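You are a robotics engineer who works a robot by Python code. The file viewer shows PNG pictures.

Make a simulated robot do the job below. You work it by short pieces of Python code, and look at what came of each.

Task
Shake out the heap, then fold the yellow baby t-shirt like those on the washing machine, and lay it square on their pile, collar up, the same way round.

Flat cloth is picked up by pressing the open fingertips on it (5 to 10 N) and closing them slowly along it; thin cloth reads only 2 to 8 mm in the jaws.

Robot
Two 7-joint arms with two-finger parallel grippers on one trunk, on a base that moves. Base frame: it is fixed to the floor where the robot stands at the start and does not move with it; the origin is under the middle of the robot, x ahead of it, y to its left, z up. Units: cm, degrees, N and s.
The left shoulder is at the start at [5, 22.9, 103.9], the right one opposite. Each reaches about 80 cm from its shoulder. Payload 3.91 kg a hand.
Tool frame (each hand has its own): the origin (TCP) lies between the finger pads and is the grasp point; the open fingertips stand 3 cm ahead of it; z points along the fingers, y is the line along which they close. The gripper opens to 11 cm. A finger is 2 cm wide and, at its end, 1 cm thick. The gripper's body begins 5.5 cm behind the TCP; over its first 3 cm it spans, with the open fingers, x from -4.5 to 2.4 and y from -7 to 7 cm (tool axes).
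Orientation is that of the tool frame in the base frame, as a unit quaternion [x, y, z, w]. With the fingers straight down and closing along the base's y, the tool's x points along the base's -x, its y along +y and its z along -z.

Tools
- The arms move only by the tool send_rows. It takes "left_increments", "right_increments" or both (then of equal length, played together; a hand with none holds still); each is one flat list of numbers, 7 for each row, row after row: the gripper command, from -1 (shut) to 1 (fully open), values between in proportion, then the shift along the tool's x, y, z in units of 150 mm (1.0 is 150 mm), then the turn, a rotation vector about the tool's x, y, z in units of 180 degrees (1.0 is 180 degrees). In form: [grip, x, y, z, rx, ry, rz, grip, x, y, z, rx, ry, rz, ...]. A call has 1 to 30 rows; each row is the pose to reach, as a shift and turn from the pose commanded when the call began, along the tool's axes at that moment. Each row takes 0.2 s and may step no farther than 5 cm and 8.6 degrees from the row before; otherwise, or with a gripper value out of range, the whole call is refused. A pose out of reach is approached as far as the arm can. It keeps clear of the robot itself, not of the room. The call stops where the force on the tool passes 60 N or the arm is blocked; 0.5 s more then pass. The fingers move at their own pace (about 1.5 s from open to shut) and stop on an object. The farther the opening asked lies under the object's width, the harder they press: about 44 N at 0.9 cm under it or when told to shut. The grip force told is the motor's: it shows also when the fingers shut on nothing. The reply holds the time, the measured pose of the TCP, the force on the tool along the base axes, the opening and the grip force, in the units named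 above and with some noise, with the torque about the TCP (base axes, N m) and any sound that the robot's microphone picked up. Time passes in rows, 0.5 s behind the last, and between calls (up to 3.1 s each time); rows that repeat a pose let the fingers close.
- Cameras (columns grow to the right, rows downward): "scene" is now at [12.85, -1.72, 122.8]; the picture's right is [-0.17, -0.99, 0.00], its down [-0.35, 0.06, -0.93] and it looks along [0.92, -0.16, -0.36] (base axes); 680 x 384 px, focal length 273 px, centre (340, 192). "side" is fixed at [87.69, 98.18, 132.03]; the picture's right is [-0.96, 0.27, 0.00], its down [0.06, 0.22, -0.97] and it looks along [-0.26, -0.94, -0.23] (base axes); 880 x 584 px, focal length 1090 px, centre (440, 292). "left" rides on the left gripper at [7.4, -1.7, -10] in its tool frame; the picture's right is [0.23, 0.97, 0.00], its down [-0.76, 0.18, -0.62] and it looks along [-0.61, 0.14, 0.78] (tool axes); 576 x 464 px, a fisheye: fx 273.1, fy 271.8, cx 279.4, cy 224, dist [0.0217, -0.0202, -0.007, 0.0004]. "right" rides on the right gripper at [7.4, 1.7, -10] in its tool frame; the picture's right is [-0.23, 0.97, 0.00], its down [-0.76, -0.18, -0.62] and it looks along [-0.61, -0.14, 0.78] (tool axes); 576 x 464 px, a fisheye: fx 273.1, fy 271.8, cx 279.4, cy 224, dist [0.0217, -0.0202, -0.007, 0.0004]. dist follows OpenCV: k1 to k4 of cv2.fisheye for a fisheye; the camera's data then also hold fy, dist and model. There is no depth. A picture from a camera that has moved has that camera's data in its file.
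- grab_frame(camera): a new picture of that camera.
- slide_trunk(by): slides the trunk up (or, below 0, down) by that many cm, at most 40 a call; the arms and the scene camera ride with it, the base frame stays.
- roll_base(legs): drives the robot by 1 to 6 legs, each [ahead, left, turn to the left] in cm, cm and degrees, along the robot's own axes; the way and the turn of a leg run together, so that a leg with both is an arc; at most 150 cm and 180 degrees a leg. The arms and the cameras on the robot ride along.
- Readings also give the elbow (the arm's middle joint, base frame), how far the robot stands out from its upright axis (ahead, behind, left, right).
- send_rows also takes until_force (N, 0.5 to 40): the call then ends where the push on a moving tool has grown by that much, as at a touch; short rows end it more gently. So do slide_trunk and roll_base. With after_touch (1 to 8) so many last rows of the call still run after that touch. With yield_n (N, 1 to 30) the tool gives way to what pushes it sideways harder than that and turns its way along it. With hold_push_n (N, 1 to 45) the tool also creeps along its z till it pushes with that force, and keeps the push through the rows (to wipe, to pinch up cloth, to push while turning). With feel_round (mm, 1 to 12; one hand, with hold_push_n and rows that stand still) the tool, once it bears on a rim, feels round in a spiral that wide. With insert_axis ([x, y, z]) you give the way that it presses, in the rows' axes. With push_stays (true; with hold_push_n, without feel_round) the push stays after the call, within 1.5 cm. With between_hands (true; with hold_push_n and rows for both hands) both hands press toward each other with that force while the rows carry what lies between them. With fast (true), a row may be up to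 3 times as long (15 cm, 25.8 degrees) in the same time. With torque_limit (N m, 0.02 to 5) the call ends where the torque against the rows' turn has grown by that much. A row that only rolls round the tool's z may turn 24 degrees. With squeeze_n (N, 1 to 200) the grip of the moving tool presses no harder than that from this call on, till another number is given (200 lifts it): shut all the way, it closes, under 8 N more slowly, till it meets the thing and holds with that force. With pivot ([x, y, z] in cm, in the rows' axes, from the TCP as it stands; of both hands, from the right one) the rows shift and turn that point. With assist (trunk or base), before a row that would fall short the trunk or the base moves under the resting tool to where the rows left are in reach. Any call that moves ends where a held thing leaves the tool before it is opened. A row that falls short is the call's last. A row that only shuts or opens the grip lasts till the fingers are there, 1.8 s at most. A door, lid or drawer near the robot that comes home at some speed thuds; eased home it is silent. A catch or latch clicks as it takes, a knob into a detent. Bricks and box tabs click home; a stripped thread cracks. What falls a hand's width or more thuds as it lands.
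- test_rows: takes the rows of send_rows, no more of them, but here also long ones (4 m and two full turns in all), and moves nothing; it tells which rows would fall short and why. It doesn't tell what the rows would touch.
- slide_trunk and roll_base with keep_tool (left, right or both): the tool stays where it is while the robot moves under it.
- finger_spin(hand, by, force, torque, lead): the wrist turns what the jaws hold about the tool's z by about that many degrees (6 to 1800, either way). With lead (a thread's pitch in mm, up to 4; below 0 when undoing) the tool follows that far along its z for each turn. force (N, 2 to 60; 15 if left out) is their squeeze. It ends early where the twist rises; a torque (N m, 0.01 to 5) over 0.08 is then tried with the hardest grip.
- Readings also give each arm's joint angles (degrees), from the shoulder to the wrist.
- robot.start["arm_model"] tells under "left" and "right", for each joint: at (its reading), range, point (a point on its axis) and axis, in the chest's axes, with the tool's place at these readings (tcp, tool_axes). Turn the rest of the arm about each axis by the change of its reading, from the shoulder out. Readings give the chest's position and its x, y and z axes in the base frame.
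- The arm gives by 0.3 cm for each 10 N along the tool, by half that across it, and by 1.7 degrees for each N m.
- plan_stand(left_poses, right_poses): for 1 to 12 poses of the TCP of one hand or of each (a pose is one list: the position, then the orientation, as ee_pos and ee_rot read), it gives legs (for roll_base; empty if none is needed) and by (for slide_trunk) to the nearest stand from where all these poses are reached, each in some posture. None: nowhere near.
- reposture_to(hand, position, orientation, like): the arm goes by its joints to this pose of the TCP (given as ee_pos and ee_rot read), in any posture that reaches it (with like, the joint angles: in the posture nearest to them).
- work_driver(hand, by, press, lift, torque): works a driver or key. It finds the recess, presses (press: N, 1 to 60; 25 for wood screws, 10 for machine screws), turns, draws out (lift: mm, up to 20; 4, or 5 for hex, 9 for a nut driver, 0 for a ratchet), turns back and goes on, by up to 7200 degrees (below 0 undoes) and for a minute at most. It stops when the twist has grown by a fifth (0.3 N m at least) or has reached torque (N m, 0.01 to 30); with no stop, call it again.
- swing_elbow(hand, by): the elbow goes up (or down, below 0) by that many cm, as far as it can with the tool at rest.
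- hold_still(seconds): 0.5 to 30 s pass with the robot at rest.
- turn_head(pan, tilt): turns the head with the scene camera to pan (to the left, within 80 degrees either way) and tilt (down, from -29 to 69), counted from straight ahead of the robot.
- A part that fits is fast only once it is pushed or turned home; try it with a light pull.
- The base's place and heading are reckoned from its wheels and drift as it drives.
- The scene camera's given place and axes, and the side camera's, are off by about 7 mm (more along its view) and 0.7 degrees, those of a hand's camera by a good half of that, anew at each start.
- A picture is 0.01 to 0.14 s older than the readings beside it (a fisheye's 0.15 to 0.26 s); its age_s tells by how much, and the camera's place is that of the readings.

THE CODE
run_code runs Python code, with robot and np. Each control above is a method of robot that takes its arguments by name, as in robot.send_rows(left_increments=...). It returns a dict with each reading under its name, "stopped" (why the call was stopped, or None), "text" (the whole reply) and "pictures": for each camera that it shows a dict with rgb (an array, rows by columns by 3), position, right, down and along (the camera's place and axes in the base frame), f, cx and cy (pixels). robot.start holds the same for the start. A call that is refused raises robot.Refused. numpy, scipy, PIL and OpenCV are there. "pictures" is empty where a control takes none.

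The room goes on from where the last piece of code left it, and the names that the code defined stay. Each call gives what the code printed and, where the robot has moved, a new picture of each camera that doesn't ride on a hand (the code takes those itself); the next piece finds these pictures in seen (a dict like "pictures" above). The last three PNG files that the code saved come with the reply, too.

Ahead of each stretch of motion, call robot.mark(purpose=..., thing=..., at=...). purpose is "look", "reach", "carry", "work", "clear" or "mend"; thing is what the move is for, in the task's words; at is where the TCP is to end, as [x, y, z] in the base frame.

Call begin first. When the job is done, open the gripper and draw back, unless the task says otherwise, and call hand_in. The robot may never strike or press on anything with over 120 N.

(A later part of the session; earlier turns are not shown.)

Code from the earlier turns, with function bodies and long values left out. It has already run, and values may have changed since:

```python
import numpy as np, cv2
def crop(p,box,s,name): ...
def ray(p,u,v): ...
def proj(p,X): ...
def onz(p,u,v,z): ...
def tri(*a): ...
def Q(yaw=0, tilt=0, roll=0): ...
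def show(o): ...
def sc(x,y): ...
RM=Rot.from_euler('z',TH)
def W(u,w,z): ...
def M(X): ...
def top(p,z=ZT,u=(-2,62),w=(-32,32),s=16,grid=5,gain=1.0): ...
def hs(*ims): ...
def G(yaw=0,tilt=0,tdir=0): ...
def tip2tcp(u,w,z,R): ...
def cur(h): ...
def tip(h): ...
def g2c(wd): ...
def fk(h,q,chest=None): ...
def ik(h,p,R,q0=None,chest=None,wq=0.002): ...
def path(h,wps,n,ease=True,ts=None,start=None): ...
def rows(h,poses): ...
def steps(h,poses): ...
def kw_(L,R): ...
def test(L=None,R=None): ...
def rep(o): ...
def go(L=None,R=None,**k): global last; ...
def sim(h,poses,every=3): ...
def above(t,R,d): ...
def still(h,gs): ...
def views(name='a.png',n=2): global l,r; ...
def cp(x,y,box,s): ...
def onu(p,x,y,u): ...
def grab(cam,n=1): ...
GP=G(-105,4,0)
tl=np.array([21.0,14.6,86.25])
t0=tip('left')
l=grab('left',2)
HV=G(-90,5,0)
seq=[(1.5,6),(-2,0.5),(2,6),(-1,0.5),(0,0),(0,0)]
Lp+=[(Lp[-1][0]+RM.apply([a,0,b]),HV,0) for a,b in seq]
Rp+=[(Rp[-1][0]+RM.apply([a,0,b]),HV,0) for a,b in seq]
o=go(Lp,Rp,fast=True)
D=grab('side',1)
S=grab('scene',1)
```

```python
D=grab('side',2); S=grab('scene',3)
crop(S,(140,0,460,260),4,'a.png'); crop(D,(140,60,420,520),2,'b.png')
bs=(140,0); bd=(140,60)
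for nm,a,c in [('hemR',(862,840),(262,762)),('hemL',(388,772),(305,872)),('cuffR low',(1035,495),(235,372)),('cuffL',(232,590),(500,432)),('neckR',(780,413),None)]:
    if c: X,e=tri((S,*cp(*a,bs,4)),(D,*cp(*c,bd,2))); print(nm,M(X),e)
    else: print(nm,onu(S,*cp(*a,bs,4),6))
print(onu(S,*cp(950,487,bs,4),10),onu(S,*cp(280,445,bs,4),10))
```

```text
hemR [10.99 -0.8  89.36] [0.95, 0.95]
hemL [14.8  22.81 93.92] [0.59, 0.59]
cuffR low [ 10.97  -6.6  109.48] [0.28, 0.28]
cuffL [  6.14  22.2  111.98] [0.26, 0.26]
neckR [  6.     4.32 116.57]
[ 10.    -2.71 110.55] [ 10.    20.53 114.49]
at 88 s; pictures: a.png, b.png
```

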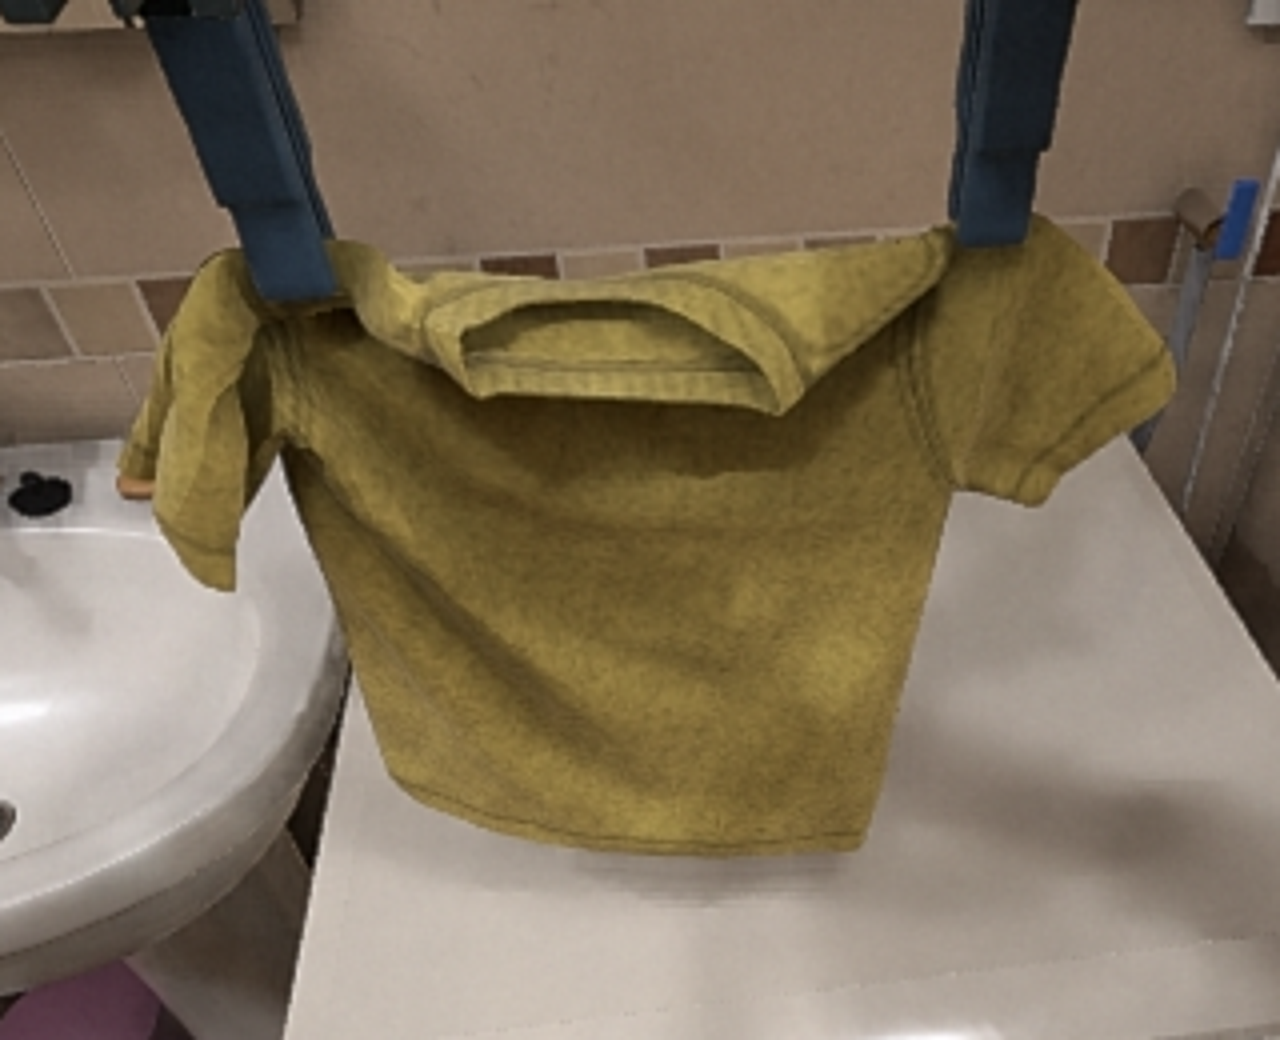

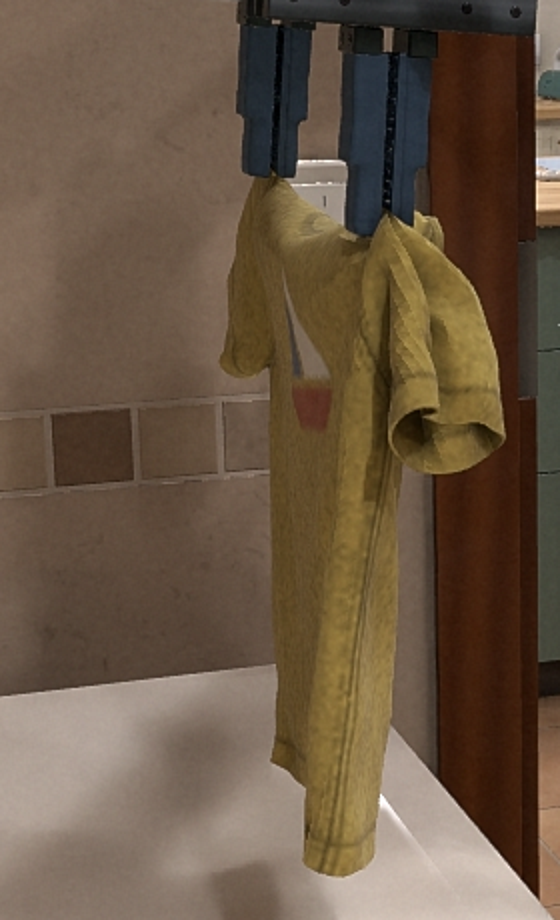

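```python
HZ=G(-90,0,0); HLe=G(-90,10,-90)
Rw=[((-1.5,-3,118.5),HZ,0),((-1.2,-3,114.7),HZ,0),((5,-3,110),HZ,0),((13,-3,102.5),HZ,0),((22,-3,93.5),HZ,0),((28,-3,87.0),HZ,0)]
Lw=[((-1.5,18,114.5),HZ,0),((-1.2,18,110.7),HZ,0),((4.8,18,106),HZ,0),((12.3,18,98.7),HZ,0),((20,18,90.5),HLe,0),((24,18,87.0),HLe,0)]
ts=[0.27,0.39,0.52,0.68,0.86,1.0]
Lp=path('left',Lw,30,ts=ts); Rp=path('right',Rw,30,ts=ts)
test(Lp,Rp)
robot.mark(purpose='work',thing='yellow baby t-shirt',at=[float(x) for x in Rp[-1][0]])
o=go(Lp,Rp)
S=grab('scene',4); D=grab('side',2)
top(S,85.7,(-8,42),(-20,32),22,gain=1.15).save('b.png'); crop(D,(0,360,480,584),3,'a.png')
```

```text
steps (np.float64(2.9), np.float64(2.3)) (np.float64(3.0), np.float64(0.8))
every row is in reach
t 94.3 stopped: None
left tip [24.22 17.94 87.08] F [0.3, 0.0, 0.0] w 0.28 44.0 elbow [  0.16  37.89 116.99] q [85.7, 13.8, -106.8, 51.9, 106.2, -67.5, -54.9]
right tip [28.05 -2.92 86.95] F [-0.2, -0.1, 0.1] w 0.2 43.9 elbow [  0.24 -11.99 116.01] q [84.3, 0.8, -113.8, 24.5, -70.4, 75.0, -68.0]
chest [-35.42   9.72 119.89] [69.0, 30.0, 36.0, 30.0] ["left joints allow a turn about the tool's z of: [110.0, -240.0]", "right joints allow a turn about the tool's z of: [240.0, -100.0]", 'stops so far: 1']
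at 94 s; pictures: scene, side, b.png, a.png
```

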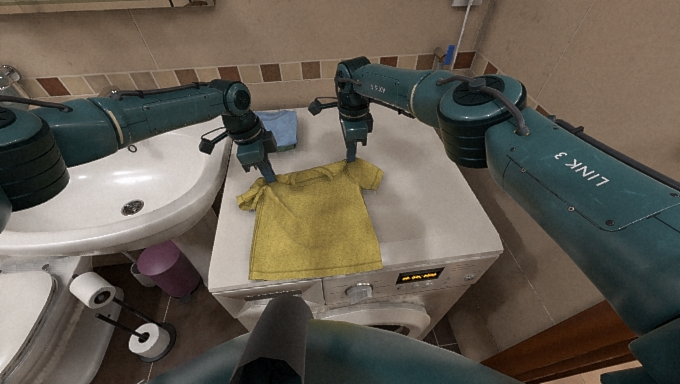

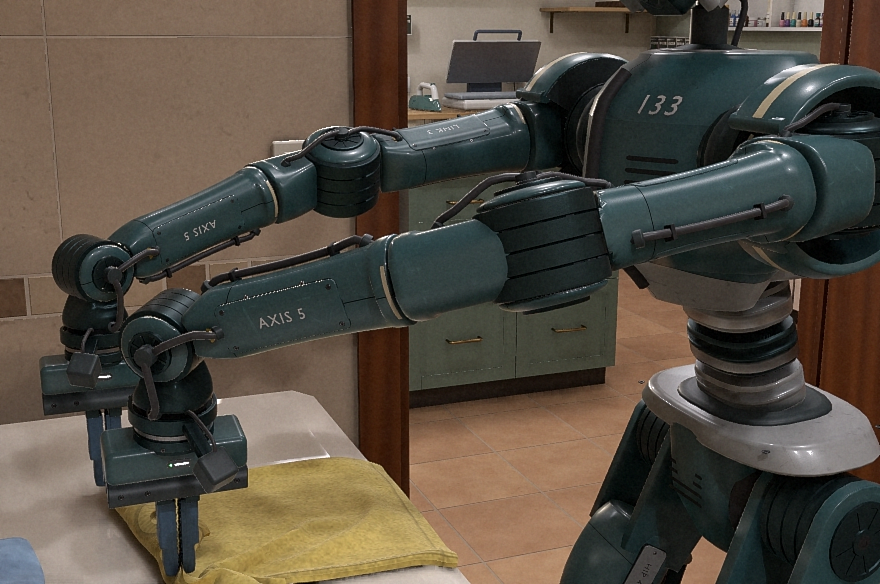

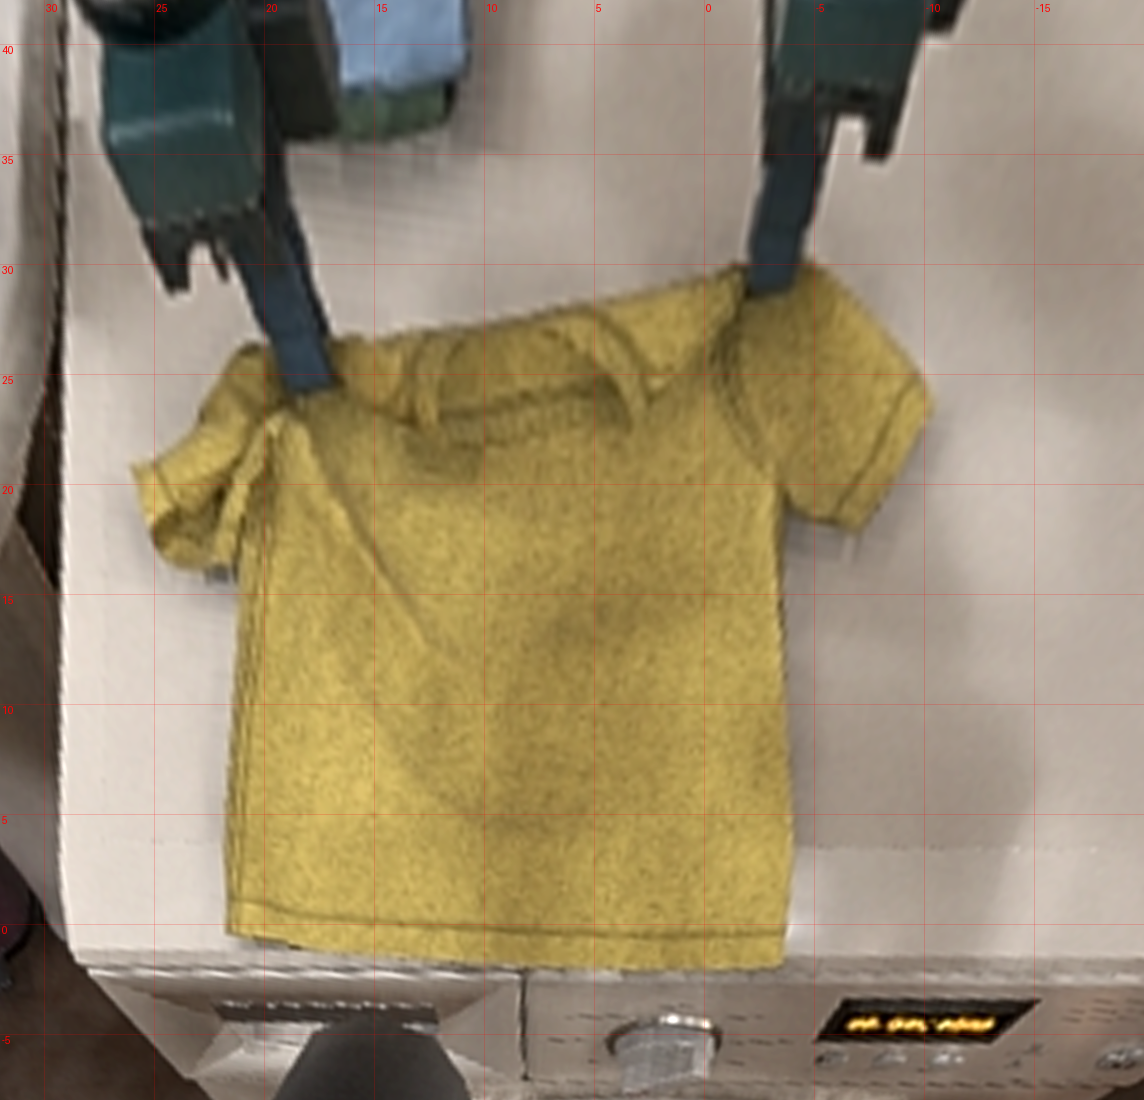

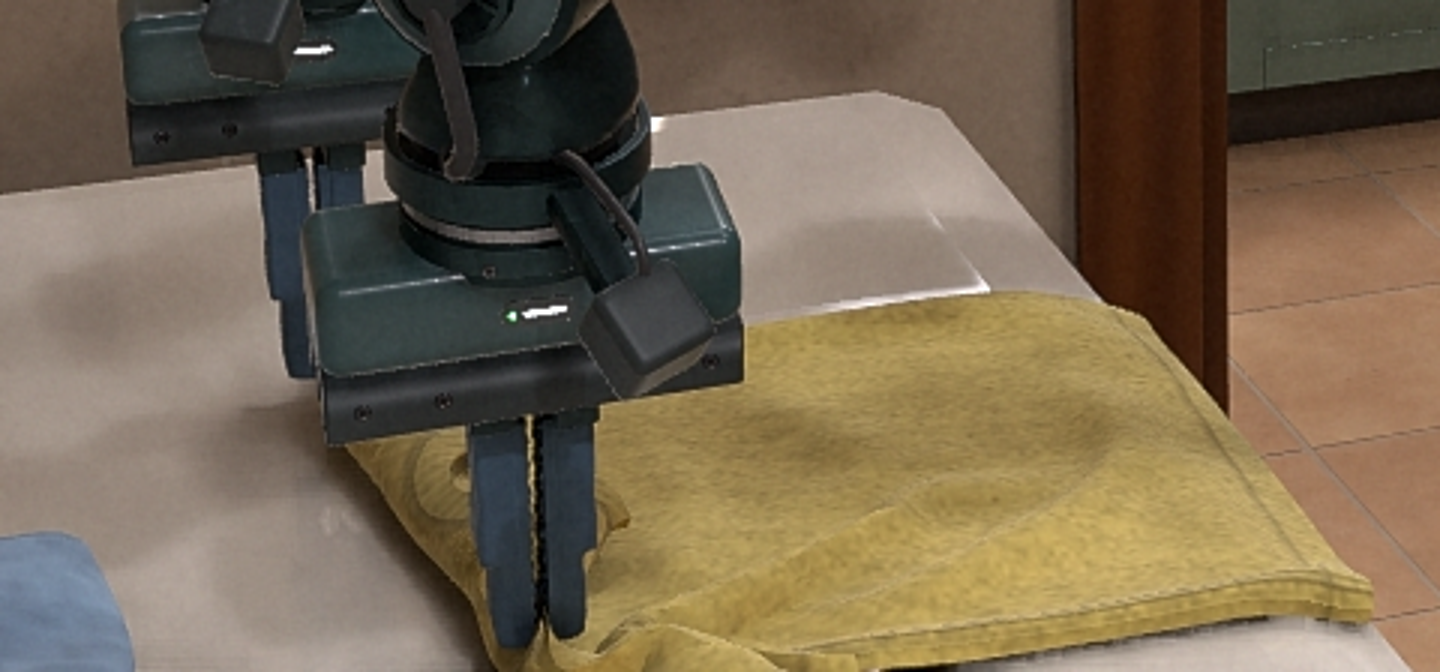

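```python
tl0=tip('left'); tr0=tip('right')
Lp=path('left',[(tl0+[1.2,0,0],HLe,2.6),(tl0+[1.7,0.3,3],HLe,3.2),((24,18.5,96),HLe,3.2)],10,ts=[0.4,0.65,1])
Rp=path('right',[(tr0+[1.2,0,0],G(-90,4,0),2.6),(tr0+[1.5,0,3],G(-90,6,0),3.2),((26,-3,96),G(-90,6,0),3.2)],10,ts=[0.4,0.65,1])
robot.mark(purpose='clear',thing='yellow baby t-shirt',at=[float(x) for x in Lp[-1][0]])
o=go(Lp,Rp)
S=grab('scene',4); D=grab('side',2); l=grab('left',3); r=grab('right',3)
top(S,86,(-8,42),(-20,32),22,gain=1.15).save('b.png'); crop(D,(40,430,340,584),5,'a.png')
hs(top(l,86.3,(10,38),(3,32),28,gain=1.15),top(r,86.3,(10,38),(-14,12),28,gain=1.15)).save('c.png')
```

```text
t 96.8 stopped: None
left tip [24.01 18.6  95.99] F [0.3, 0.1, -0.4] w 3.1 0.0 elbow [ -0.15  39.94 121.92] q [94.9, 17.8, -104.9, 58.4, 109.4, -74.4, -51.8]
right tip [26.   -3.1  96.11] F [0.3, -0.2, -0.1] w 3.15 0.1 elbow [ -0.54 -19.64 124.69] q [100.8, 14.8, -117.0, 58.2, -71.6, 70.9, -51.2]
chest [-35.41   9.7  119.91] [66.0, 30.0, 38.0, 36.0] ["left joints allow a turn about the tool's z of: [120.0, -240.0]", "right joints allow a turn about the tool's z of: [230.0, -120.0]", 'stops so far: 1']
at 97 s; pictures: scene, side, b.png, a.png, c.png
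```

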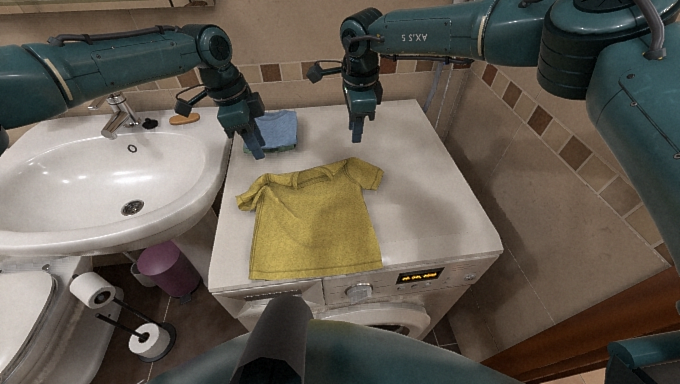

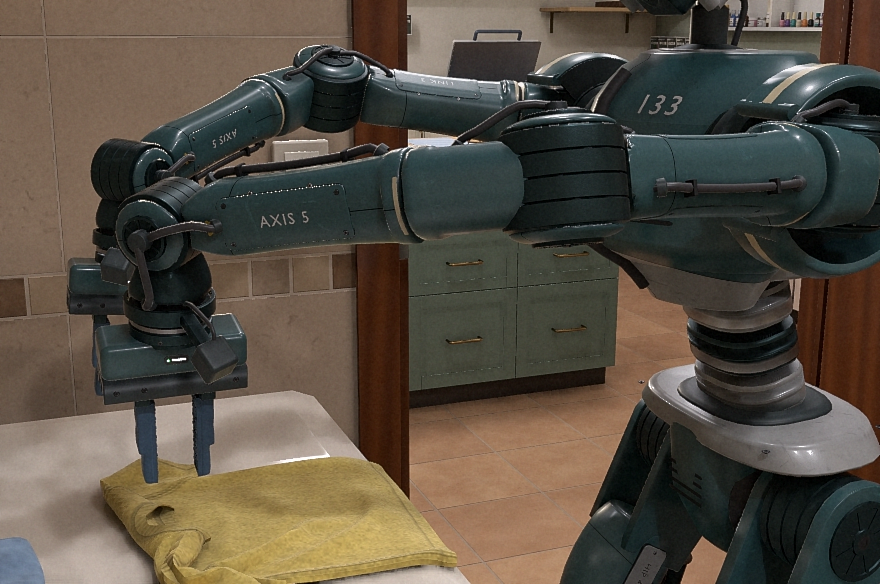

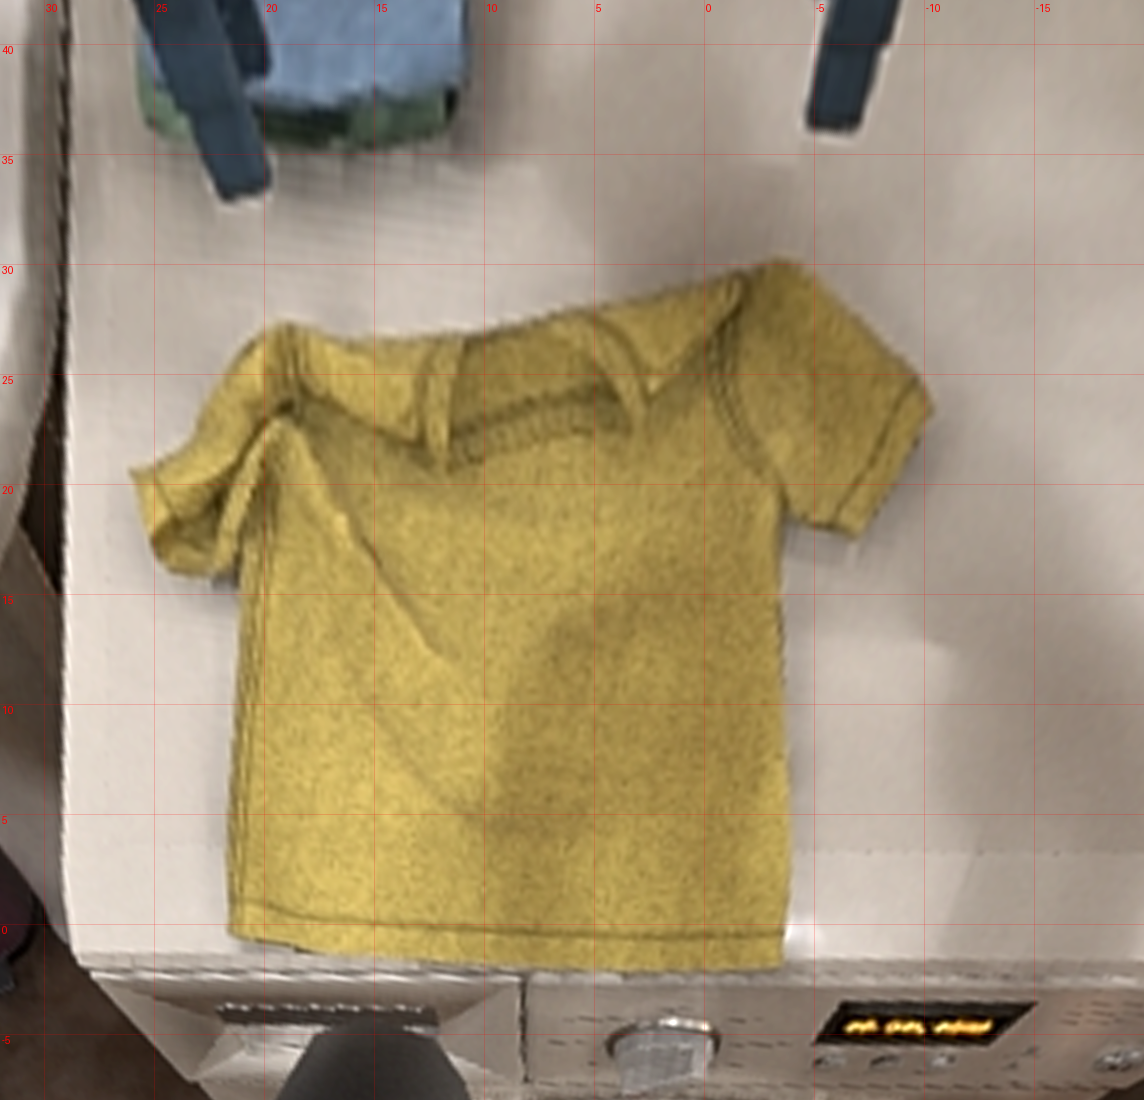

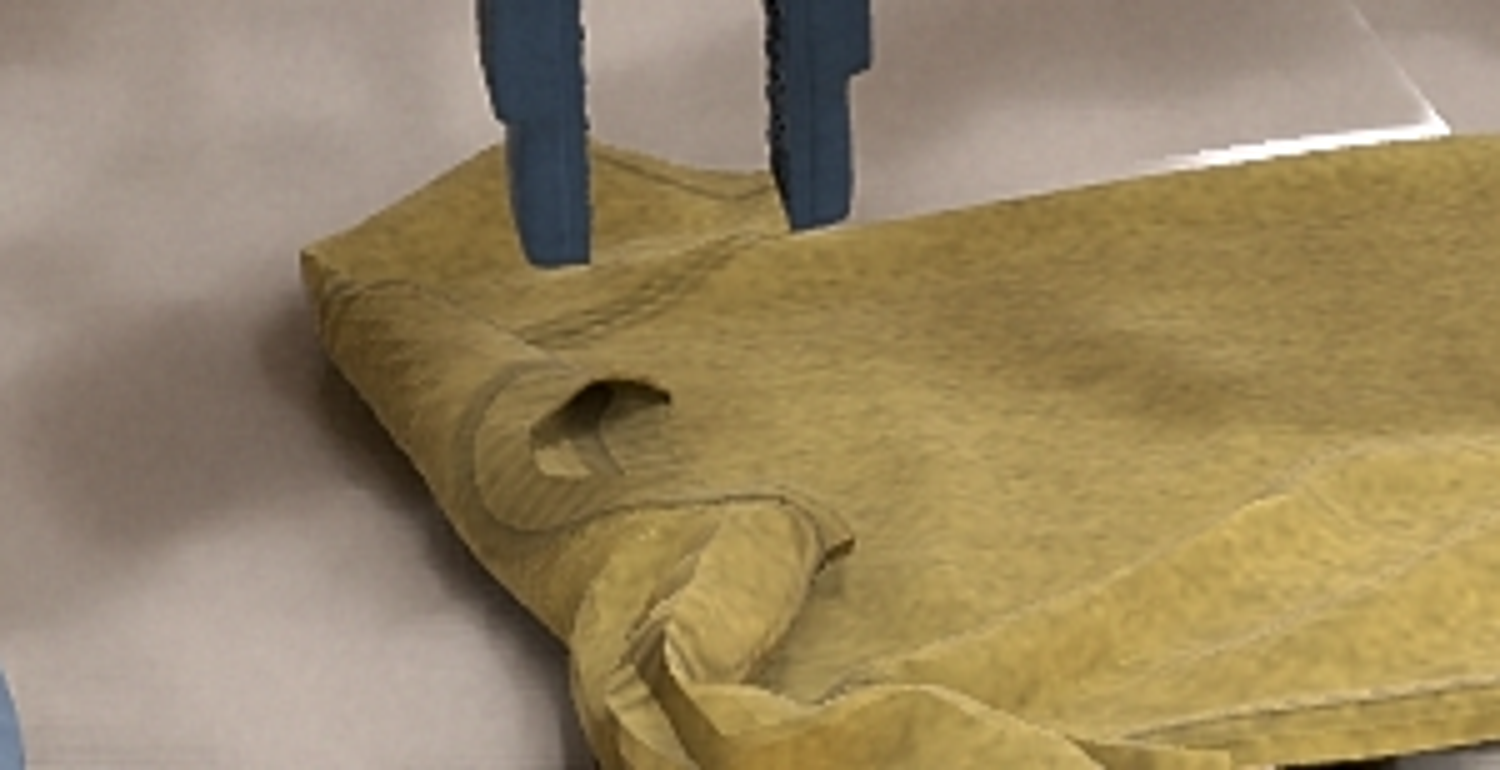

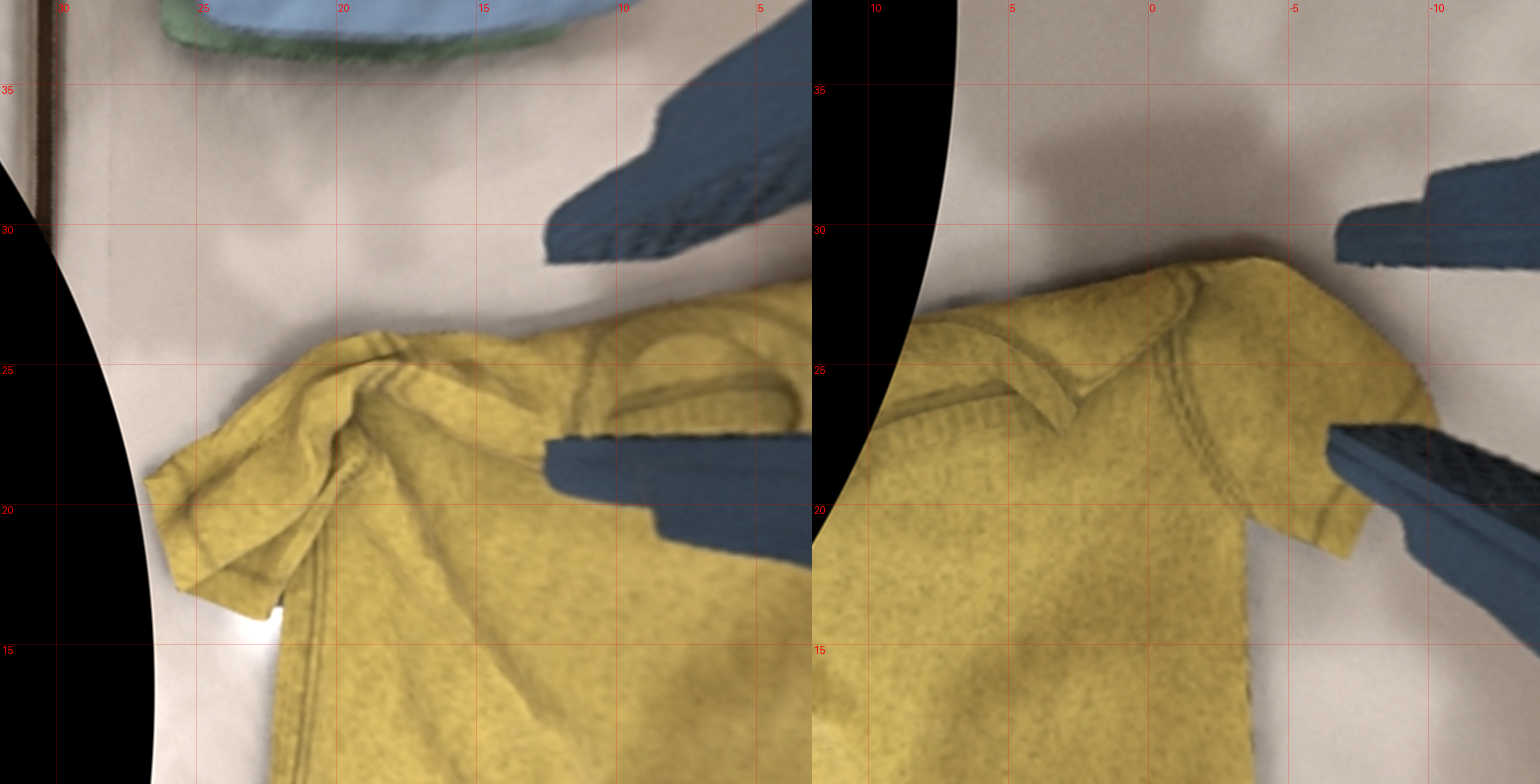

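```python
def tv(p,u,w,z): q=proj(p,W(u,w,z)); return (p,q[0],q[1])
bd=(40,430)
X,e=tri(tv(S,42-470/22,32-443/22,86),(D,*cp(853,545,bd,5))); print('neck L tip',M(X),e)
X,e=tri(tv(S,42-440/22,32-415/22,86),(D,*cp(822,560,bd,5))); print('neck L seam',M(X),e)
X,e=tri(tv(S,42-432/22,32-635/22,86),(D,*cp(670,400,bd,5)),tv(r,38-432/28,12-(1062-812)/28,86.3)); print('neck R tip',M(X),e)
X,e=tri(tv(S,42-408/22,32-298/22,86),tv(l,38-393/28,32-375/28,86.3)); print('armhole L',M(X),e)
crop(l,(170,30,370,200),7,'a.png'); crop(D,(140,510,260,584),12,'b.png'); crop(S,(228,160,328,225),14,'c.png')
```

```text
neck L tip [20.43 11.82 86.31] [0.06, 0.06]
neck L seam [21.24 13.06 86.78] [0.01, 0.01]
neck R tip [22.52  3.08 85.83] [0.03, 0.02, 0.04]
armhole L [23.94 18.44 85.64] [0.14, 0.14]
at 97 s; pictures: a.png, b.png, c.png
```

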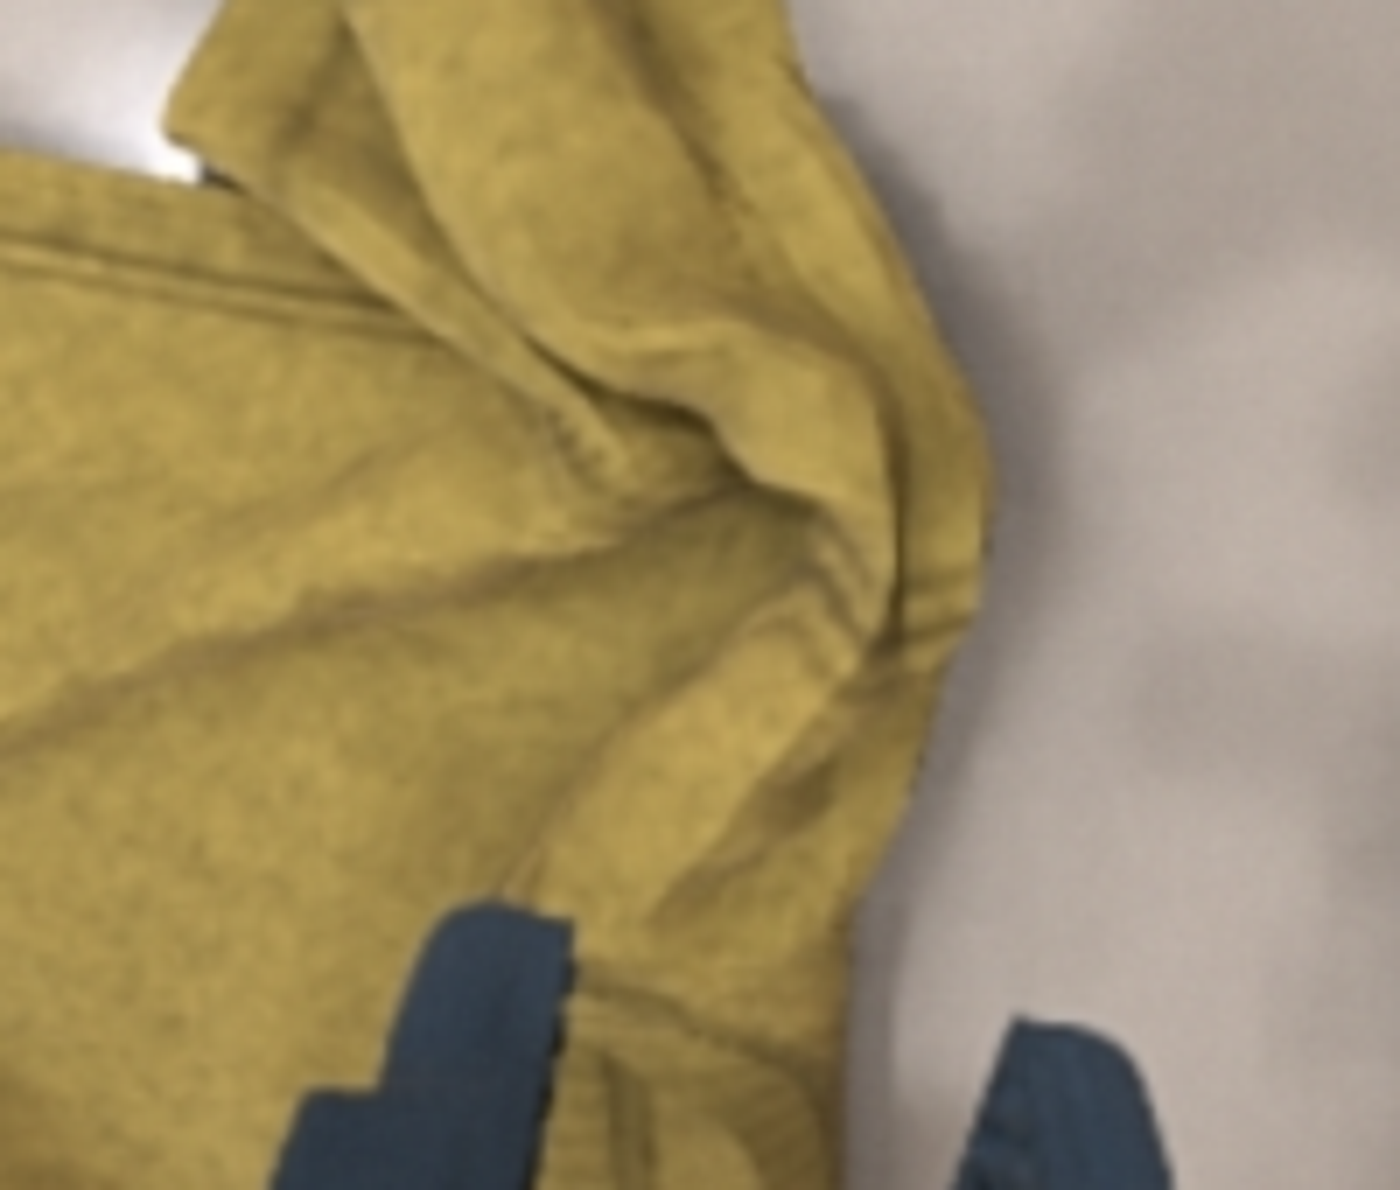

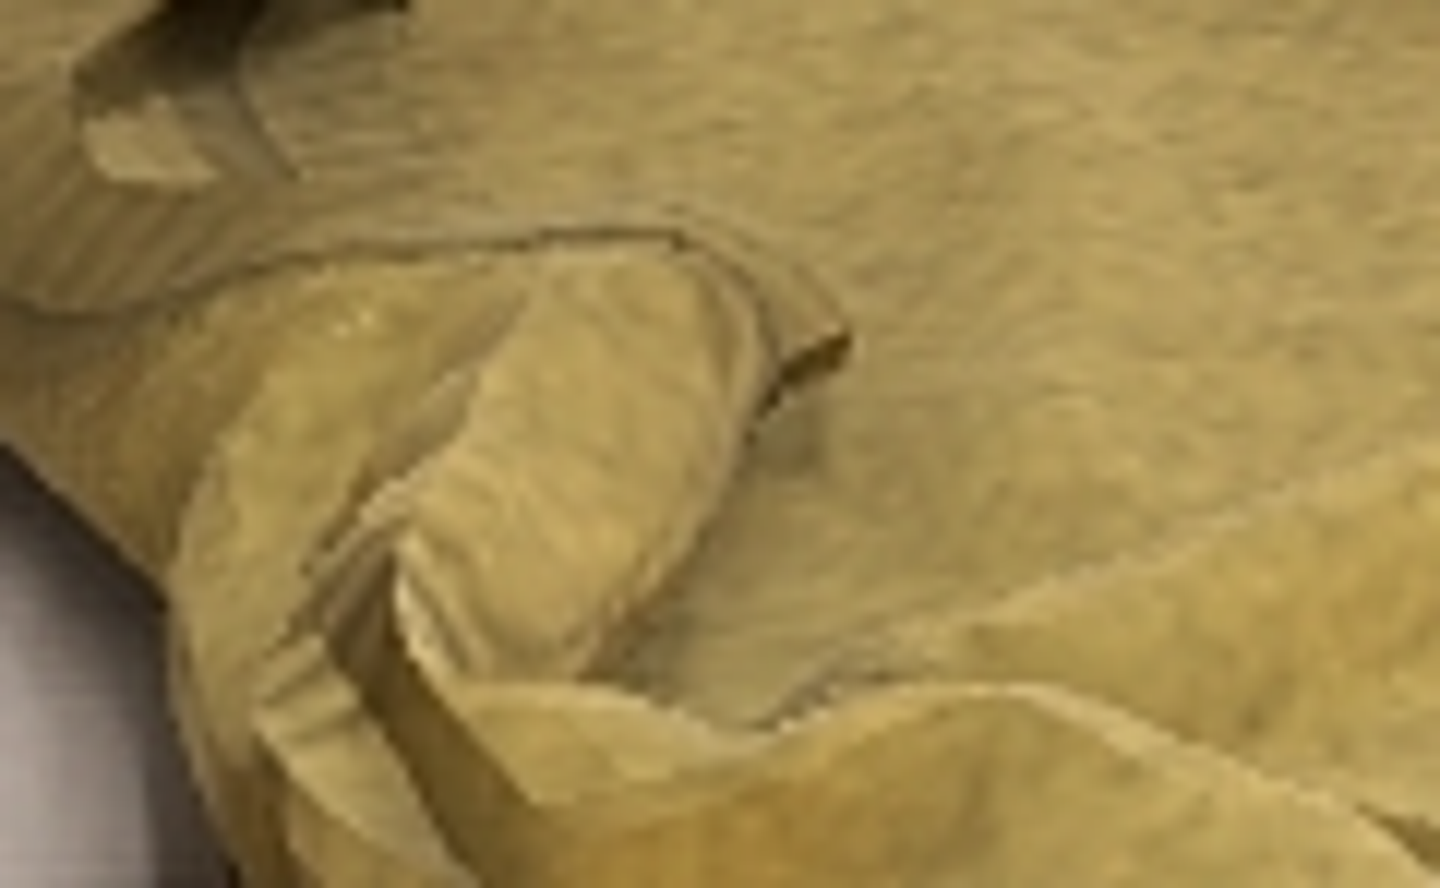

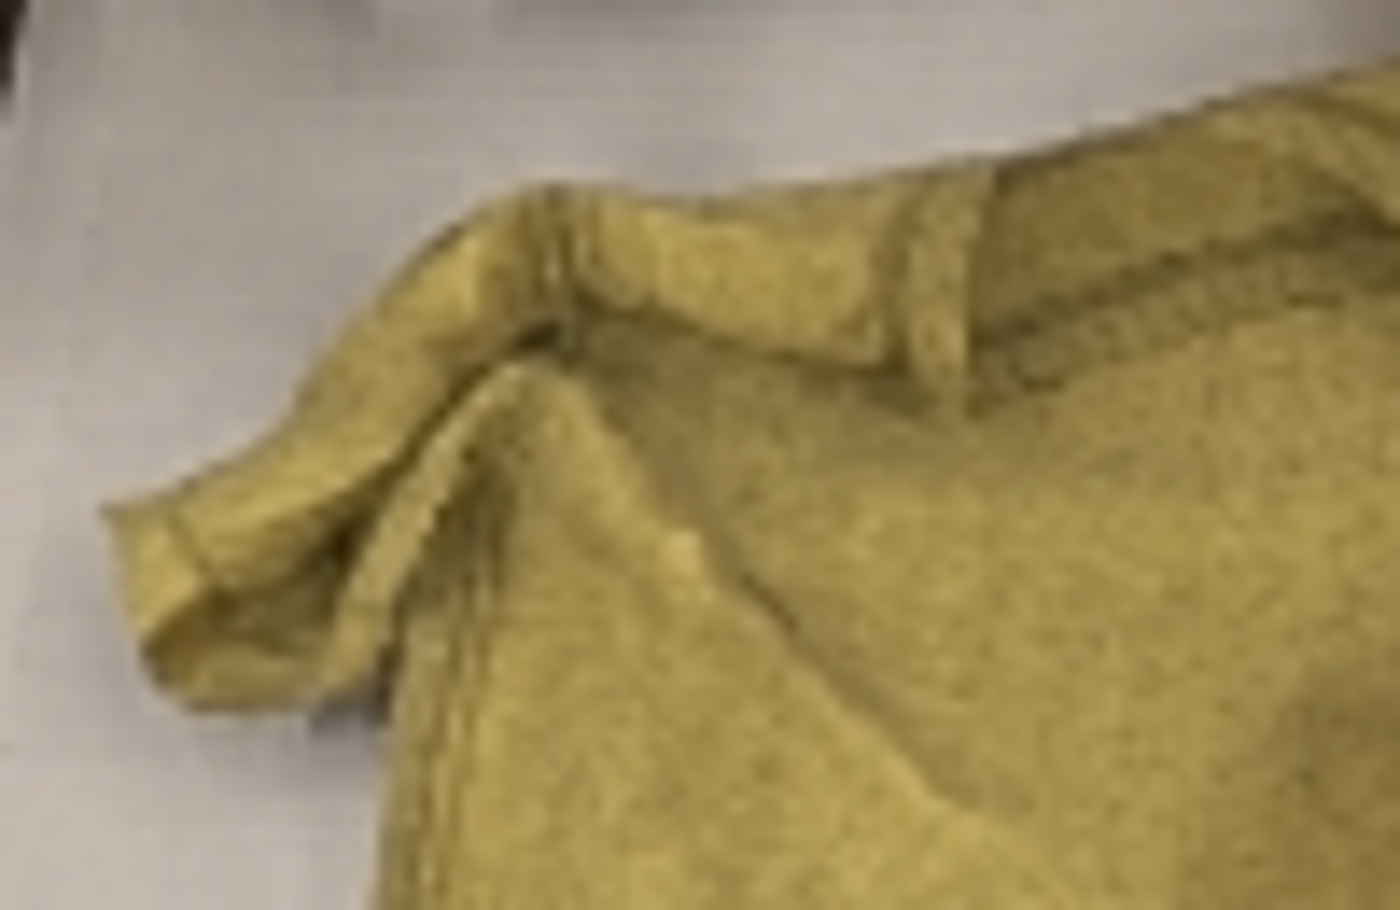

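```python
GP=G(-108,3,0)
tl=np.array([21.8,13.6,86.25])
Lp=path('left',[(tl+[-0.1,0.3,4],GP,2.4),(tl,GP,2.4)],9)
robot.mark(purpose='reach',thing='yellow baby t-shirt',at=[float(x) for x in tip2tcp(*tl,GP)])
o=go(Lp)
l=grab('left',2); D=grab('side',2)
crop(l,(200,90,360,220),7,'a.png'); crop(D,(150,490,290,584),9,'b.png')
```

```text
t 99.0 stopped: None
left tip [21.84 13.62 86.2 ] F [0.2, -0.2, 0.0] w 2.4 0.1 elbow [  0.74  33.82 118.  ] q [88.1, 6.1, -112.4, 56.6, 98.9, -68.2, -58.1]
right tip [26.01 -3.08 96.07] F [-0.1, -0.1, 0.0] w 3.15 0.1 elbow [ -0.54 -19.56 124.59] q [100.8, 14.7, -116.9, 58.1, -71.5, 71.0, -51.3]
chest [-35.42   9.71 119.84] [66.0, 30.0, 32.0, 36.0] ["left joints allow a turn about the tool's z of: [110.0, -230.0]", 'stops so far: 1']
at 99 s; pictures: scene, side, a.png, b.png
```

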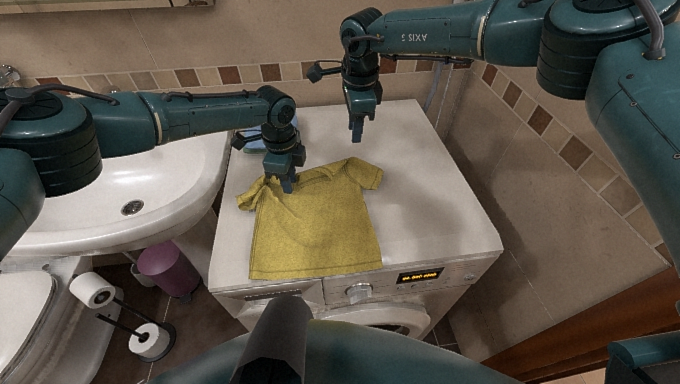

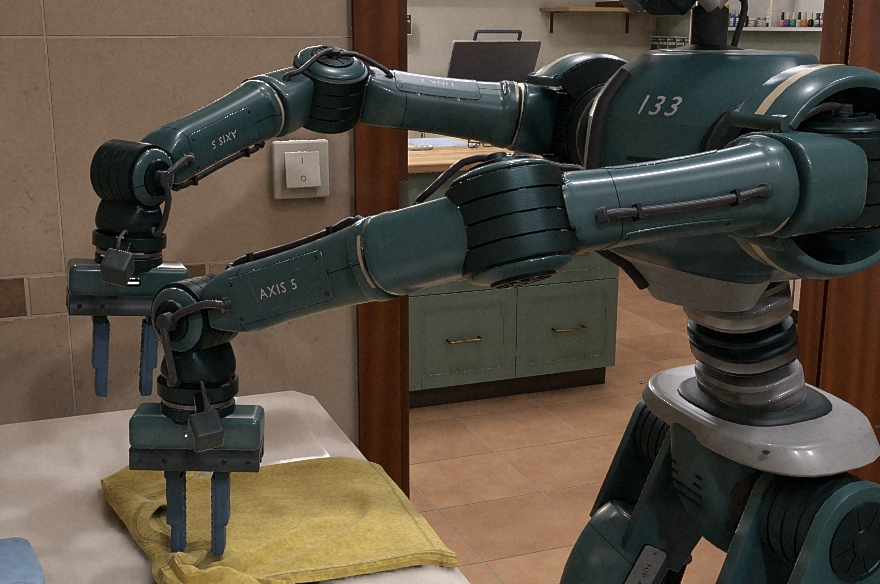

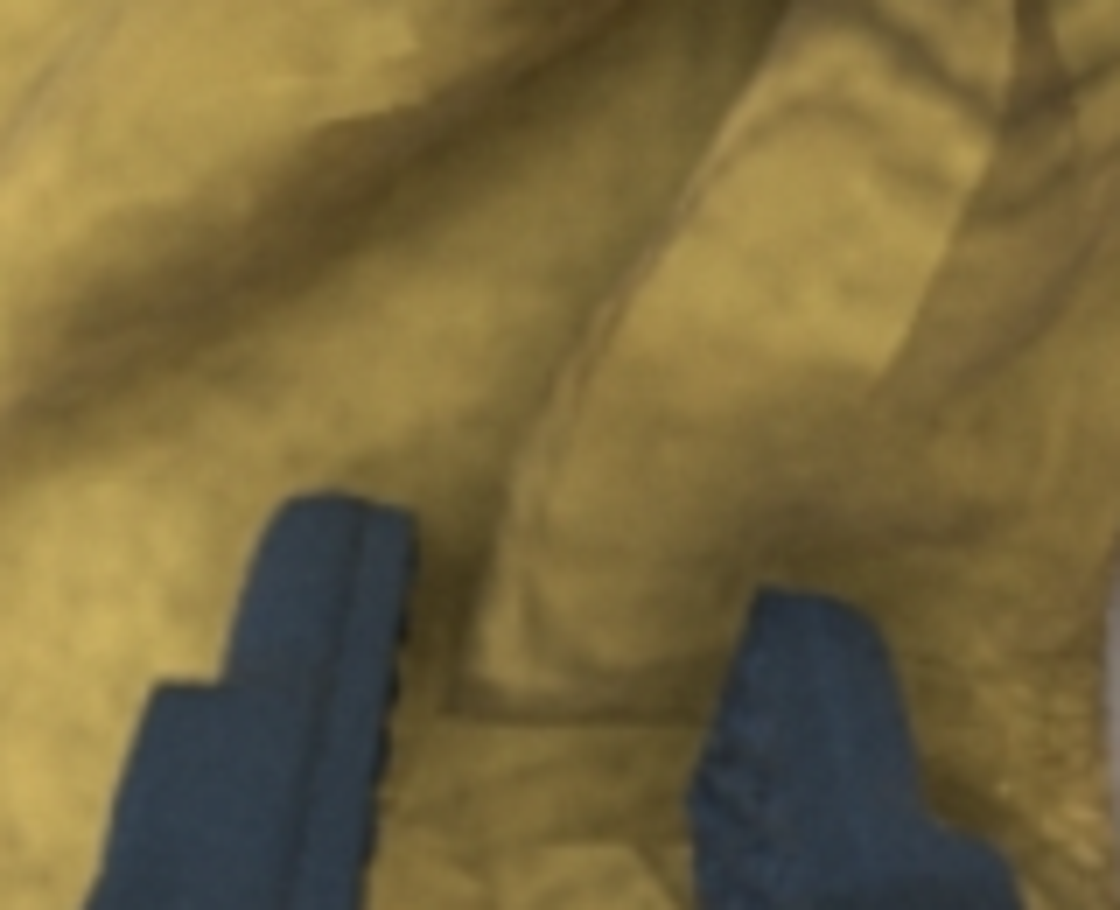

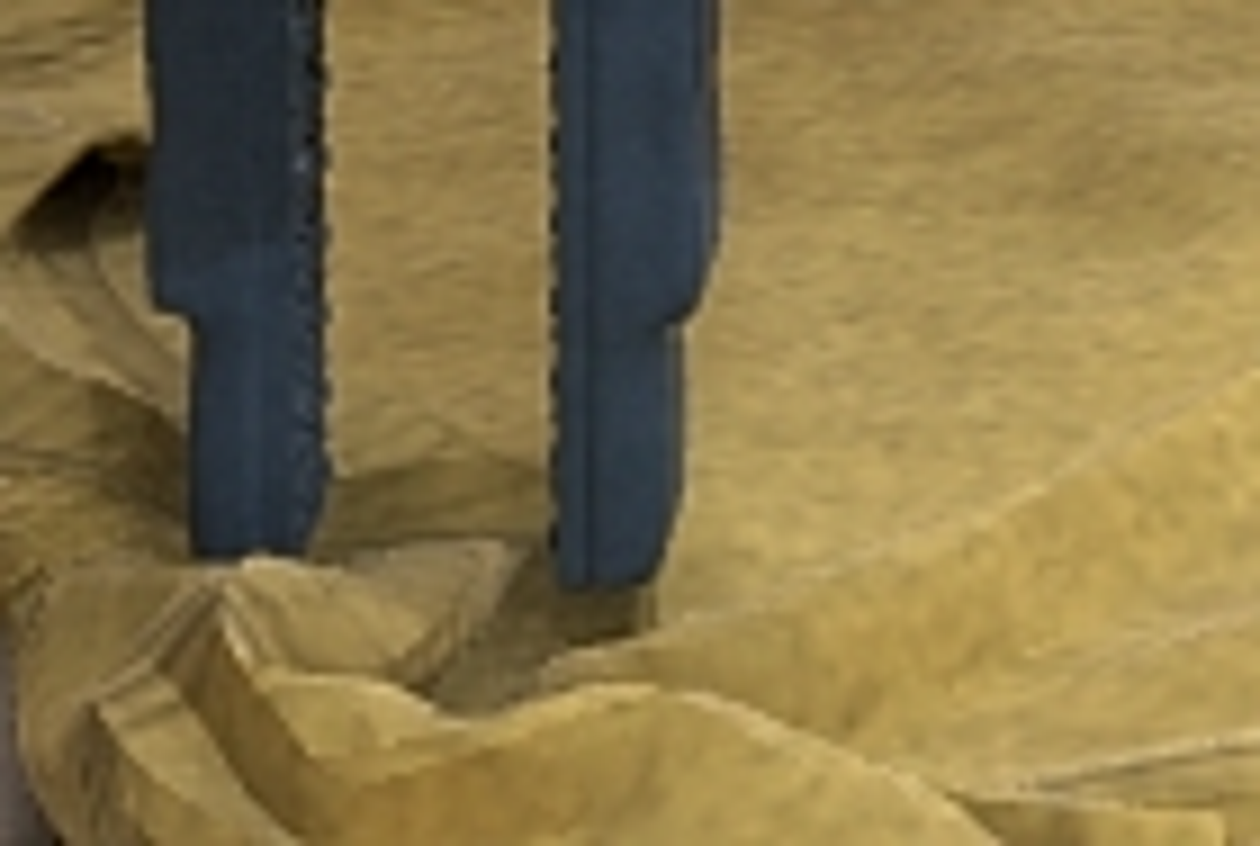

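```python
t0=tip('left')
Lp=path('left',[(t0+[0,0,-0.35],GP,2.4),(t0+[0.8,-0.25,-0.35],GP,0)],7,ease=False,ts=[0.3,1]); Lp+=[Lp[-1]]*2
robot.mark(purpose='work',thing='yellow baby t-shirt',at=[float(x) for x in Lp[-1][0]])
o=go(Lp)
if o['left_gripper_width']>0.12:
    o=go(path('left',[((24,13.8,89.5),GP,0),((27.5,14,91),G(-100,10,-15),0)],7))
l=grab('left',2); D=grab('side',2); S=grab('scene',3)
crop(l,(130,40,430,260),4,'a.png'); crop(D,(40,430,340,584),5,'b.png'); top(S,86,(5,42),(-15,32),26,gain=1.15).save('c.png')
```

```text
t 101.2 stopped: None
left tip [22.57 13.3  85.96] F [-0.3, 0.2, 0.6] w 0.22 44.0 elbow [  0.77  33.   117.5 ] q [87.0, 4.5, -111.8, 52.9, 99.0, -68.5, -59.9]
right tip [26.   -3.07 96.07] F [-0.2, 0.0, 0.1] w 3.15 0.1 elbow [ -0.54 -19.56 124.59] q [100.7, 14.7, -116.9, 58.1, -71.5, 71.0, -51.3]
chest [-35.43   9.71 119.84] [66.0, 30.0, 31.0, 36.0] ["left joints allow a turn about the tool's z of: [110.0, -230.0]", 'stops so far: 1']
t 102.9 stopped: None
left tip [27.53 14.03 90.95] F [-0.3, 0.1, -0.4] w 0.22 43.9 elbow [  0.83  32.88 119.61] q [91.2, 4.4, -111.1, 48.0, 100.1, -66.9, -56.5]
right tip [26.01 -3.07 96.07] F [-0.1, -0.2, -0.2] w 3.15 0.0 elbow [ -0.54 -19.56 124.59] q [100.9, 14.7, -116.9, 58.1, -71.4, 71.1, -51.3]
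chest [-35.41   9.7  119.71] [67.0, 30.0, 31.0, 36.0] ["left joints allow a turn about the tool's z of: [110.0, -230.0]", 'stops so far: 1']
at 103 s; pictures: scene, side, a.png, b.png, c.png
```

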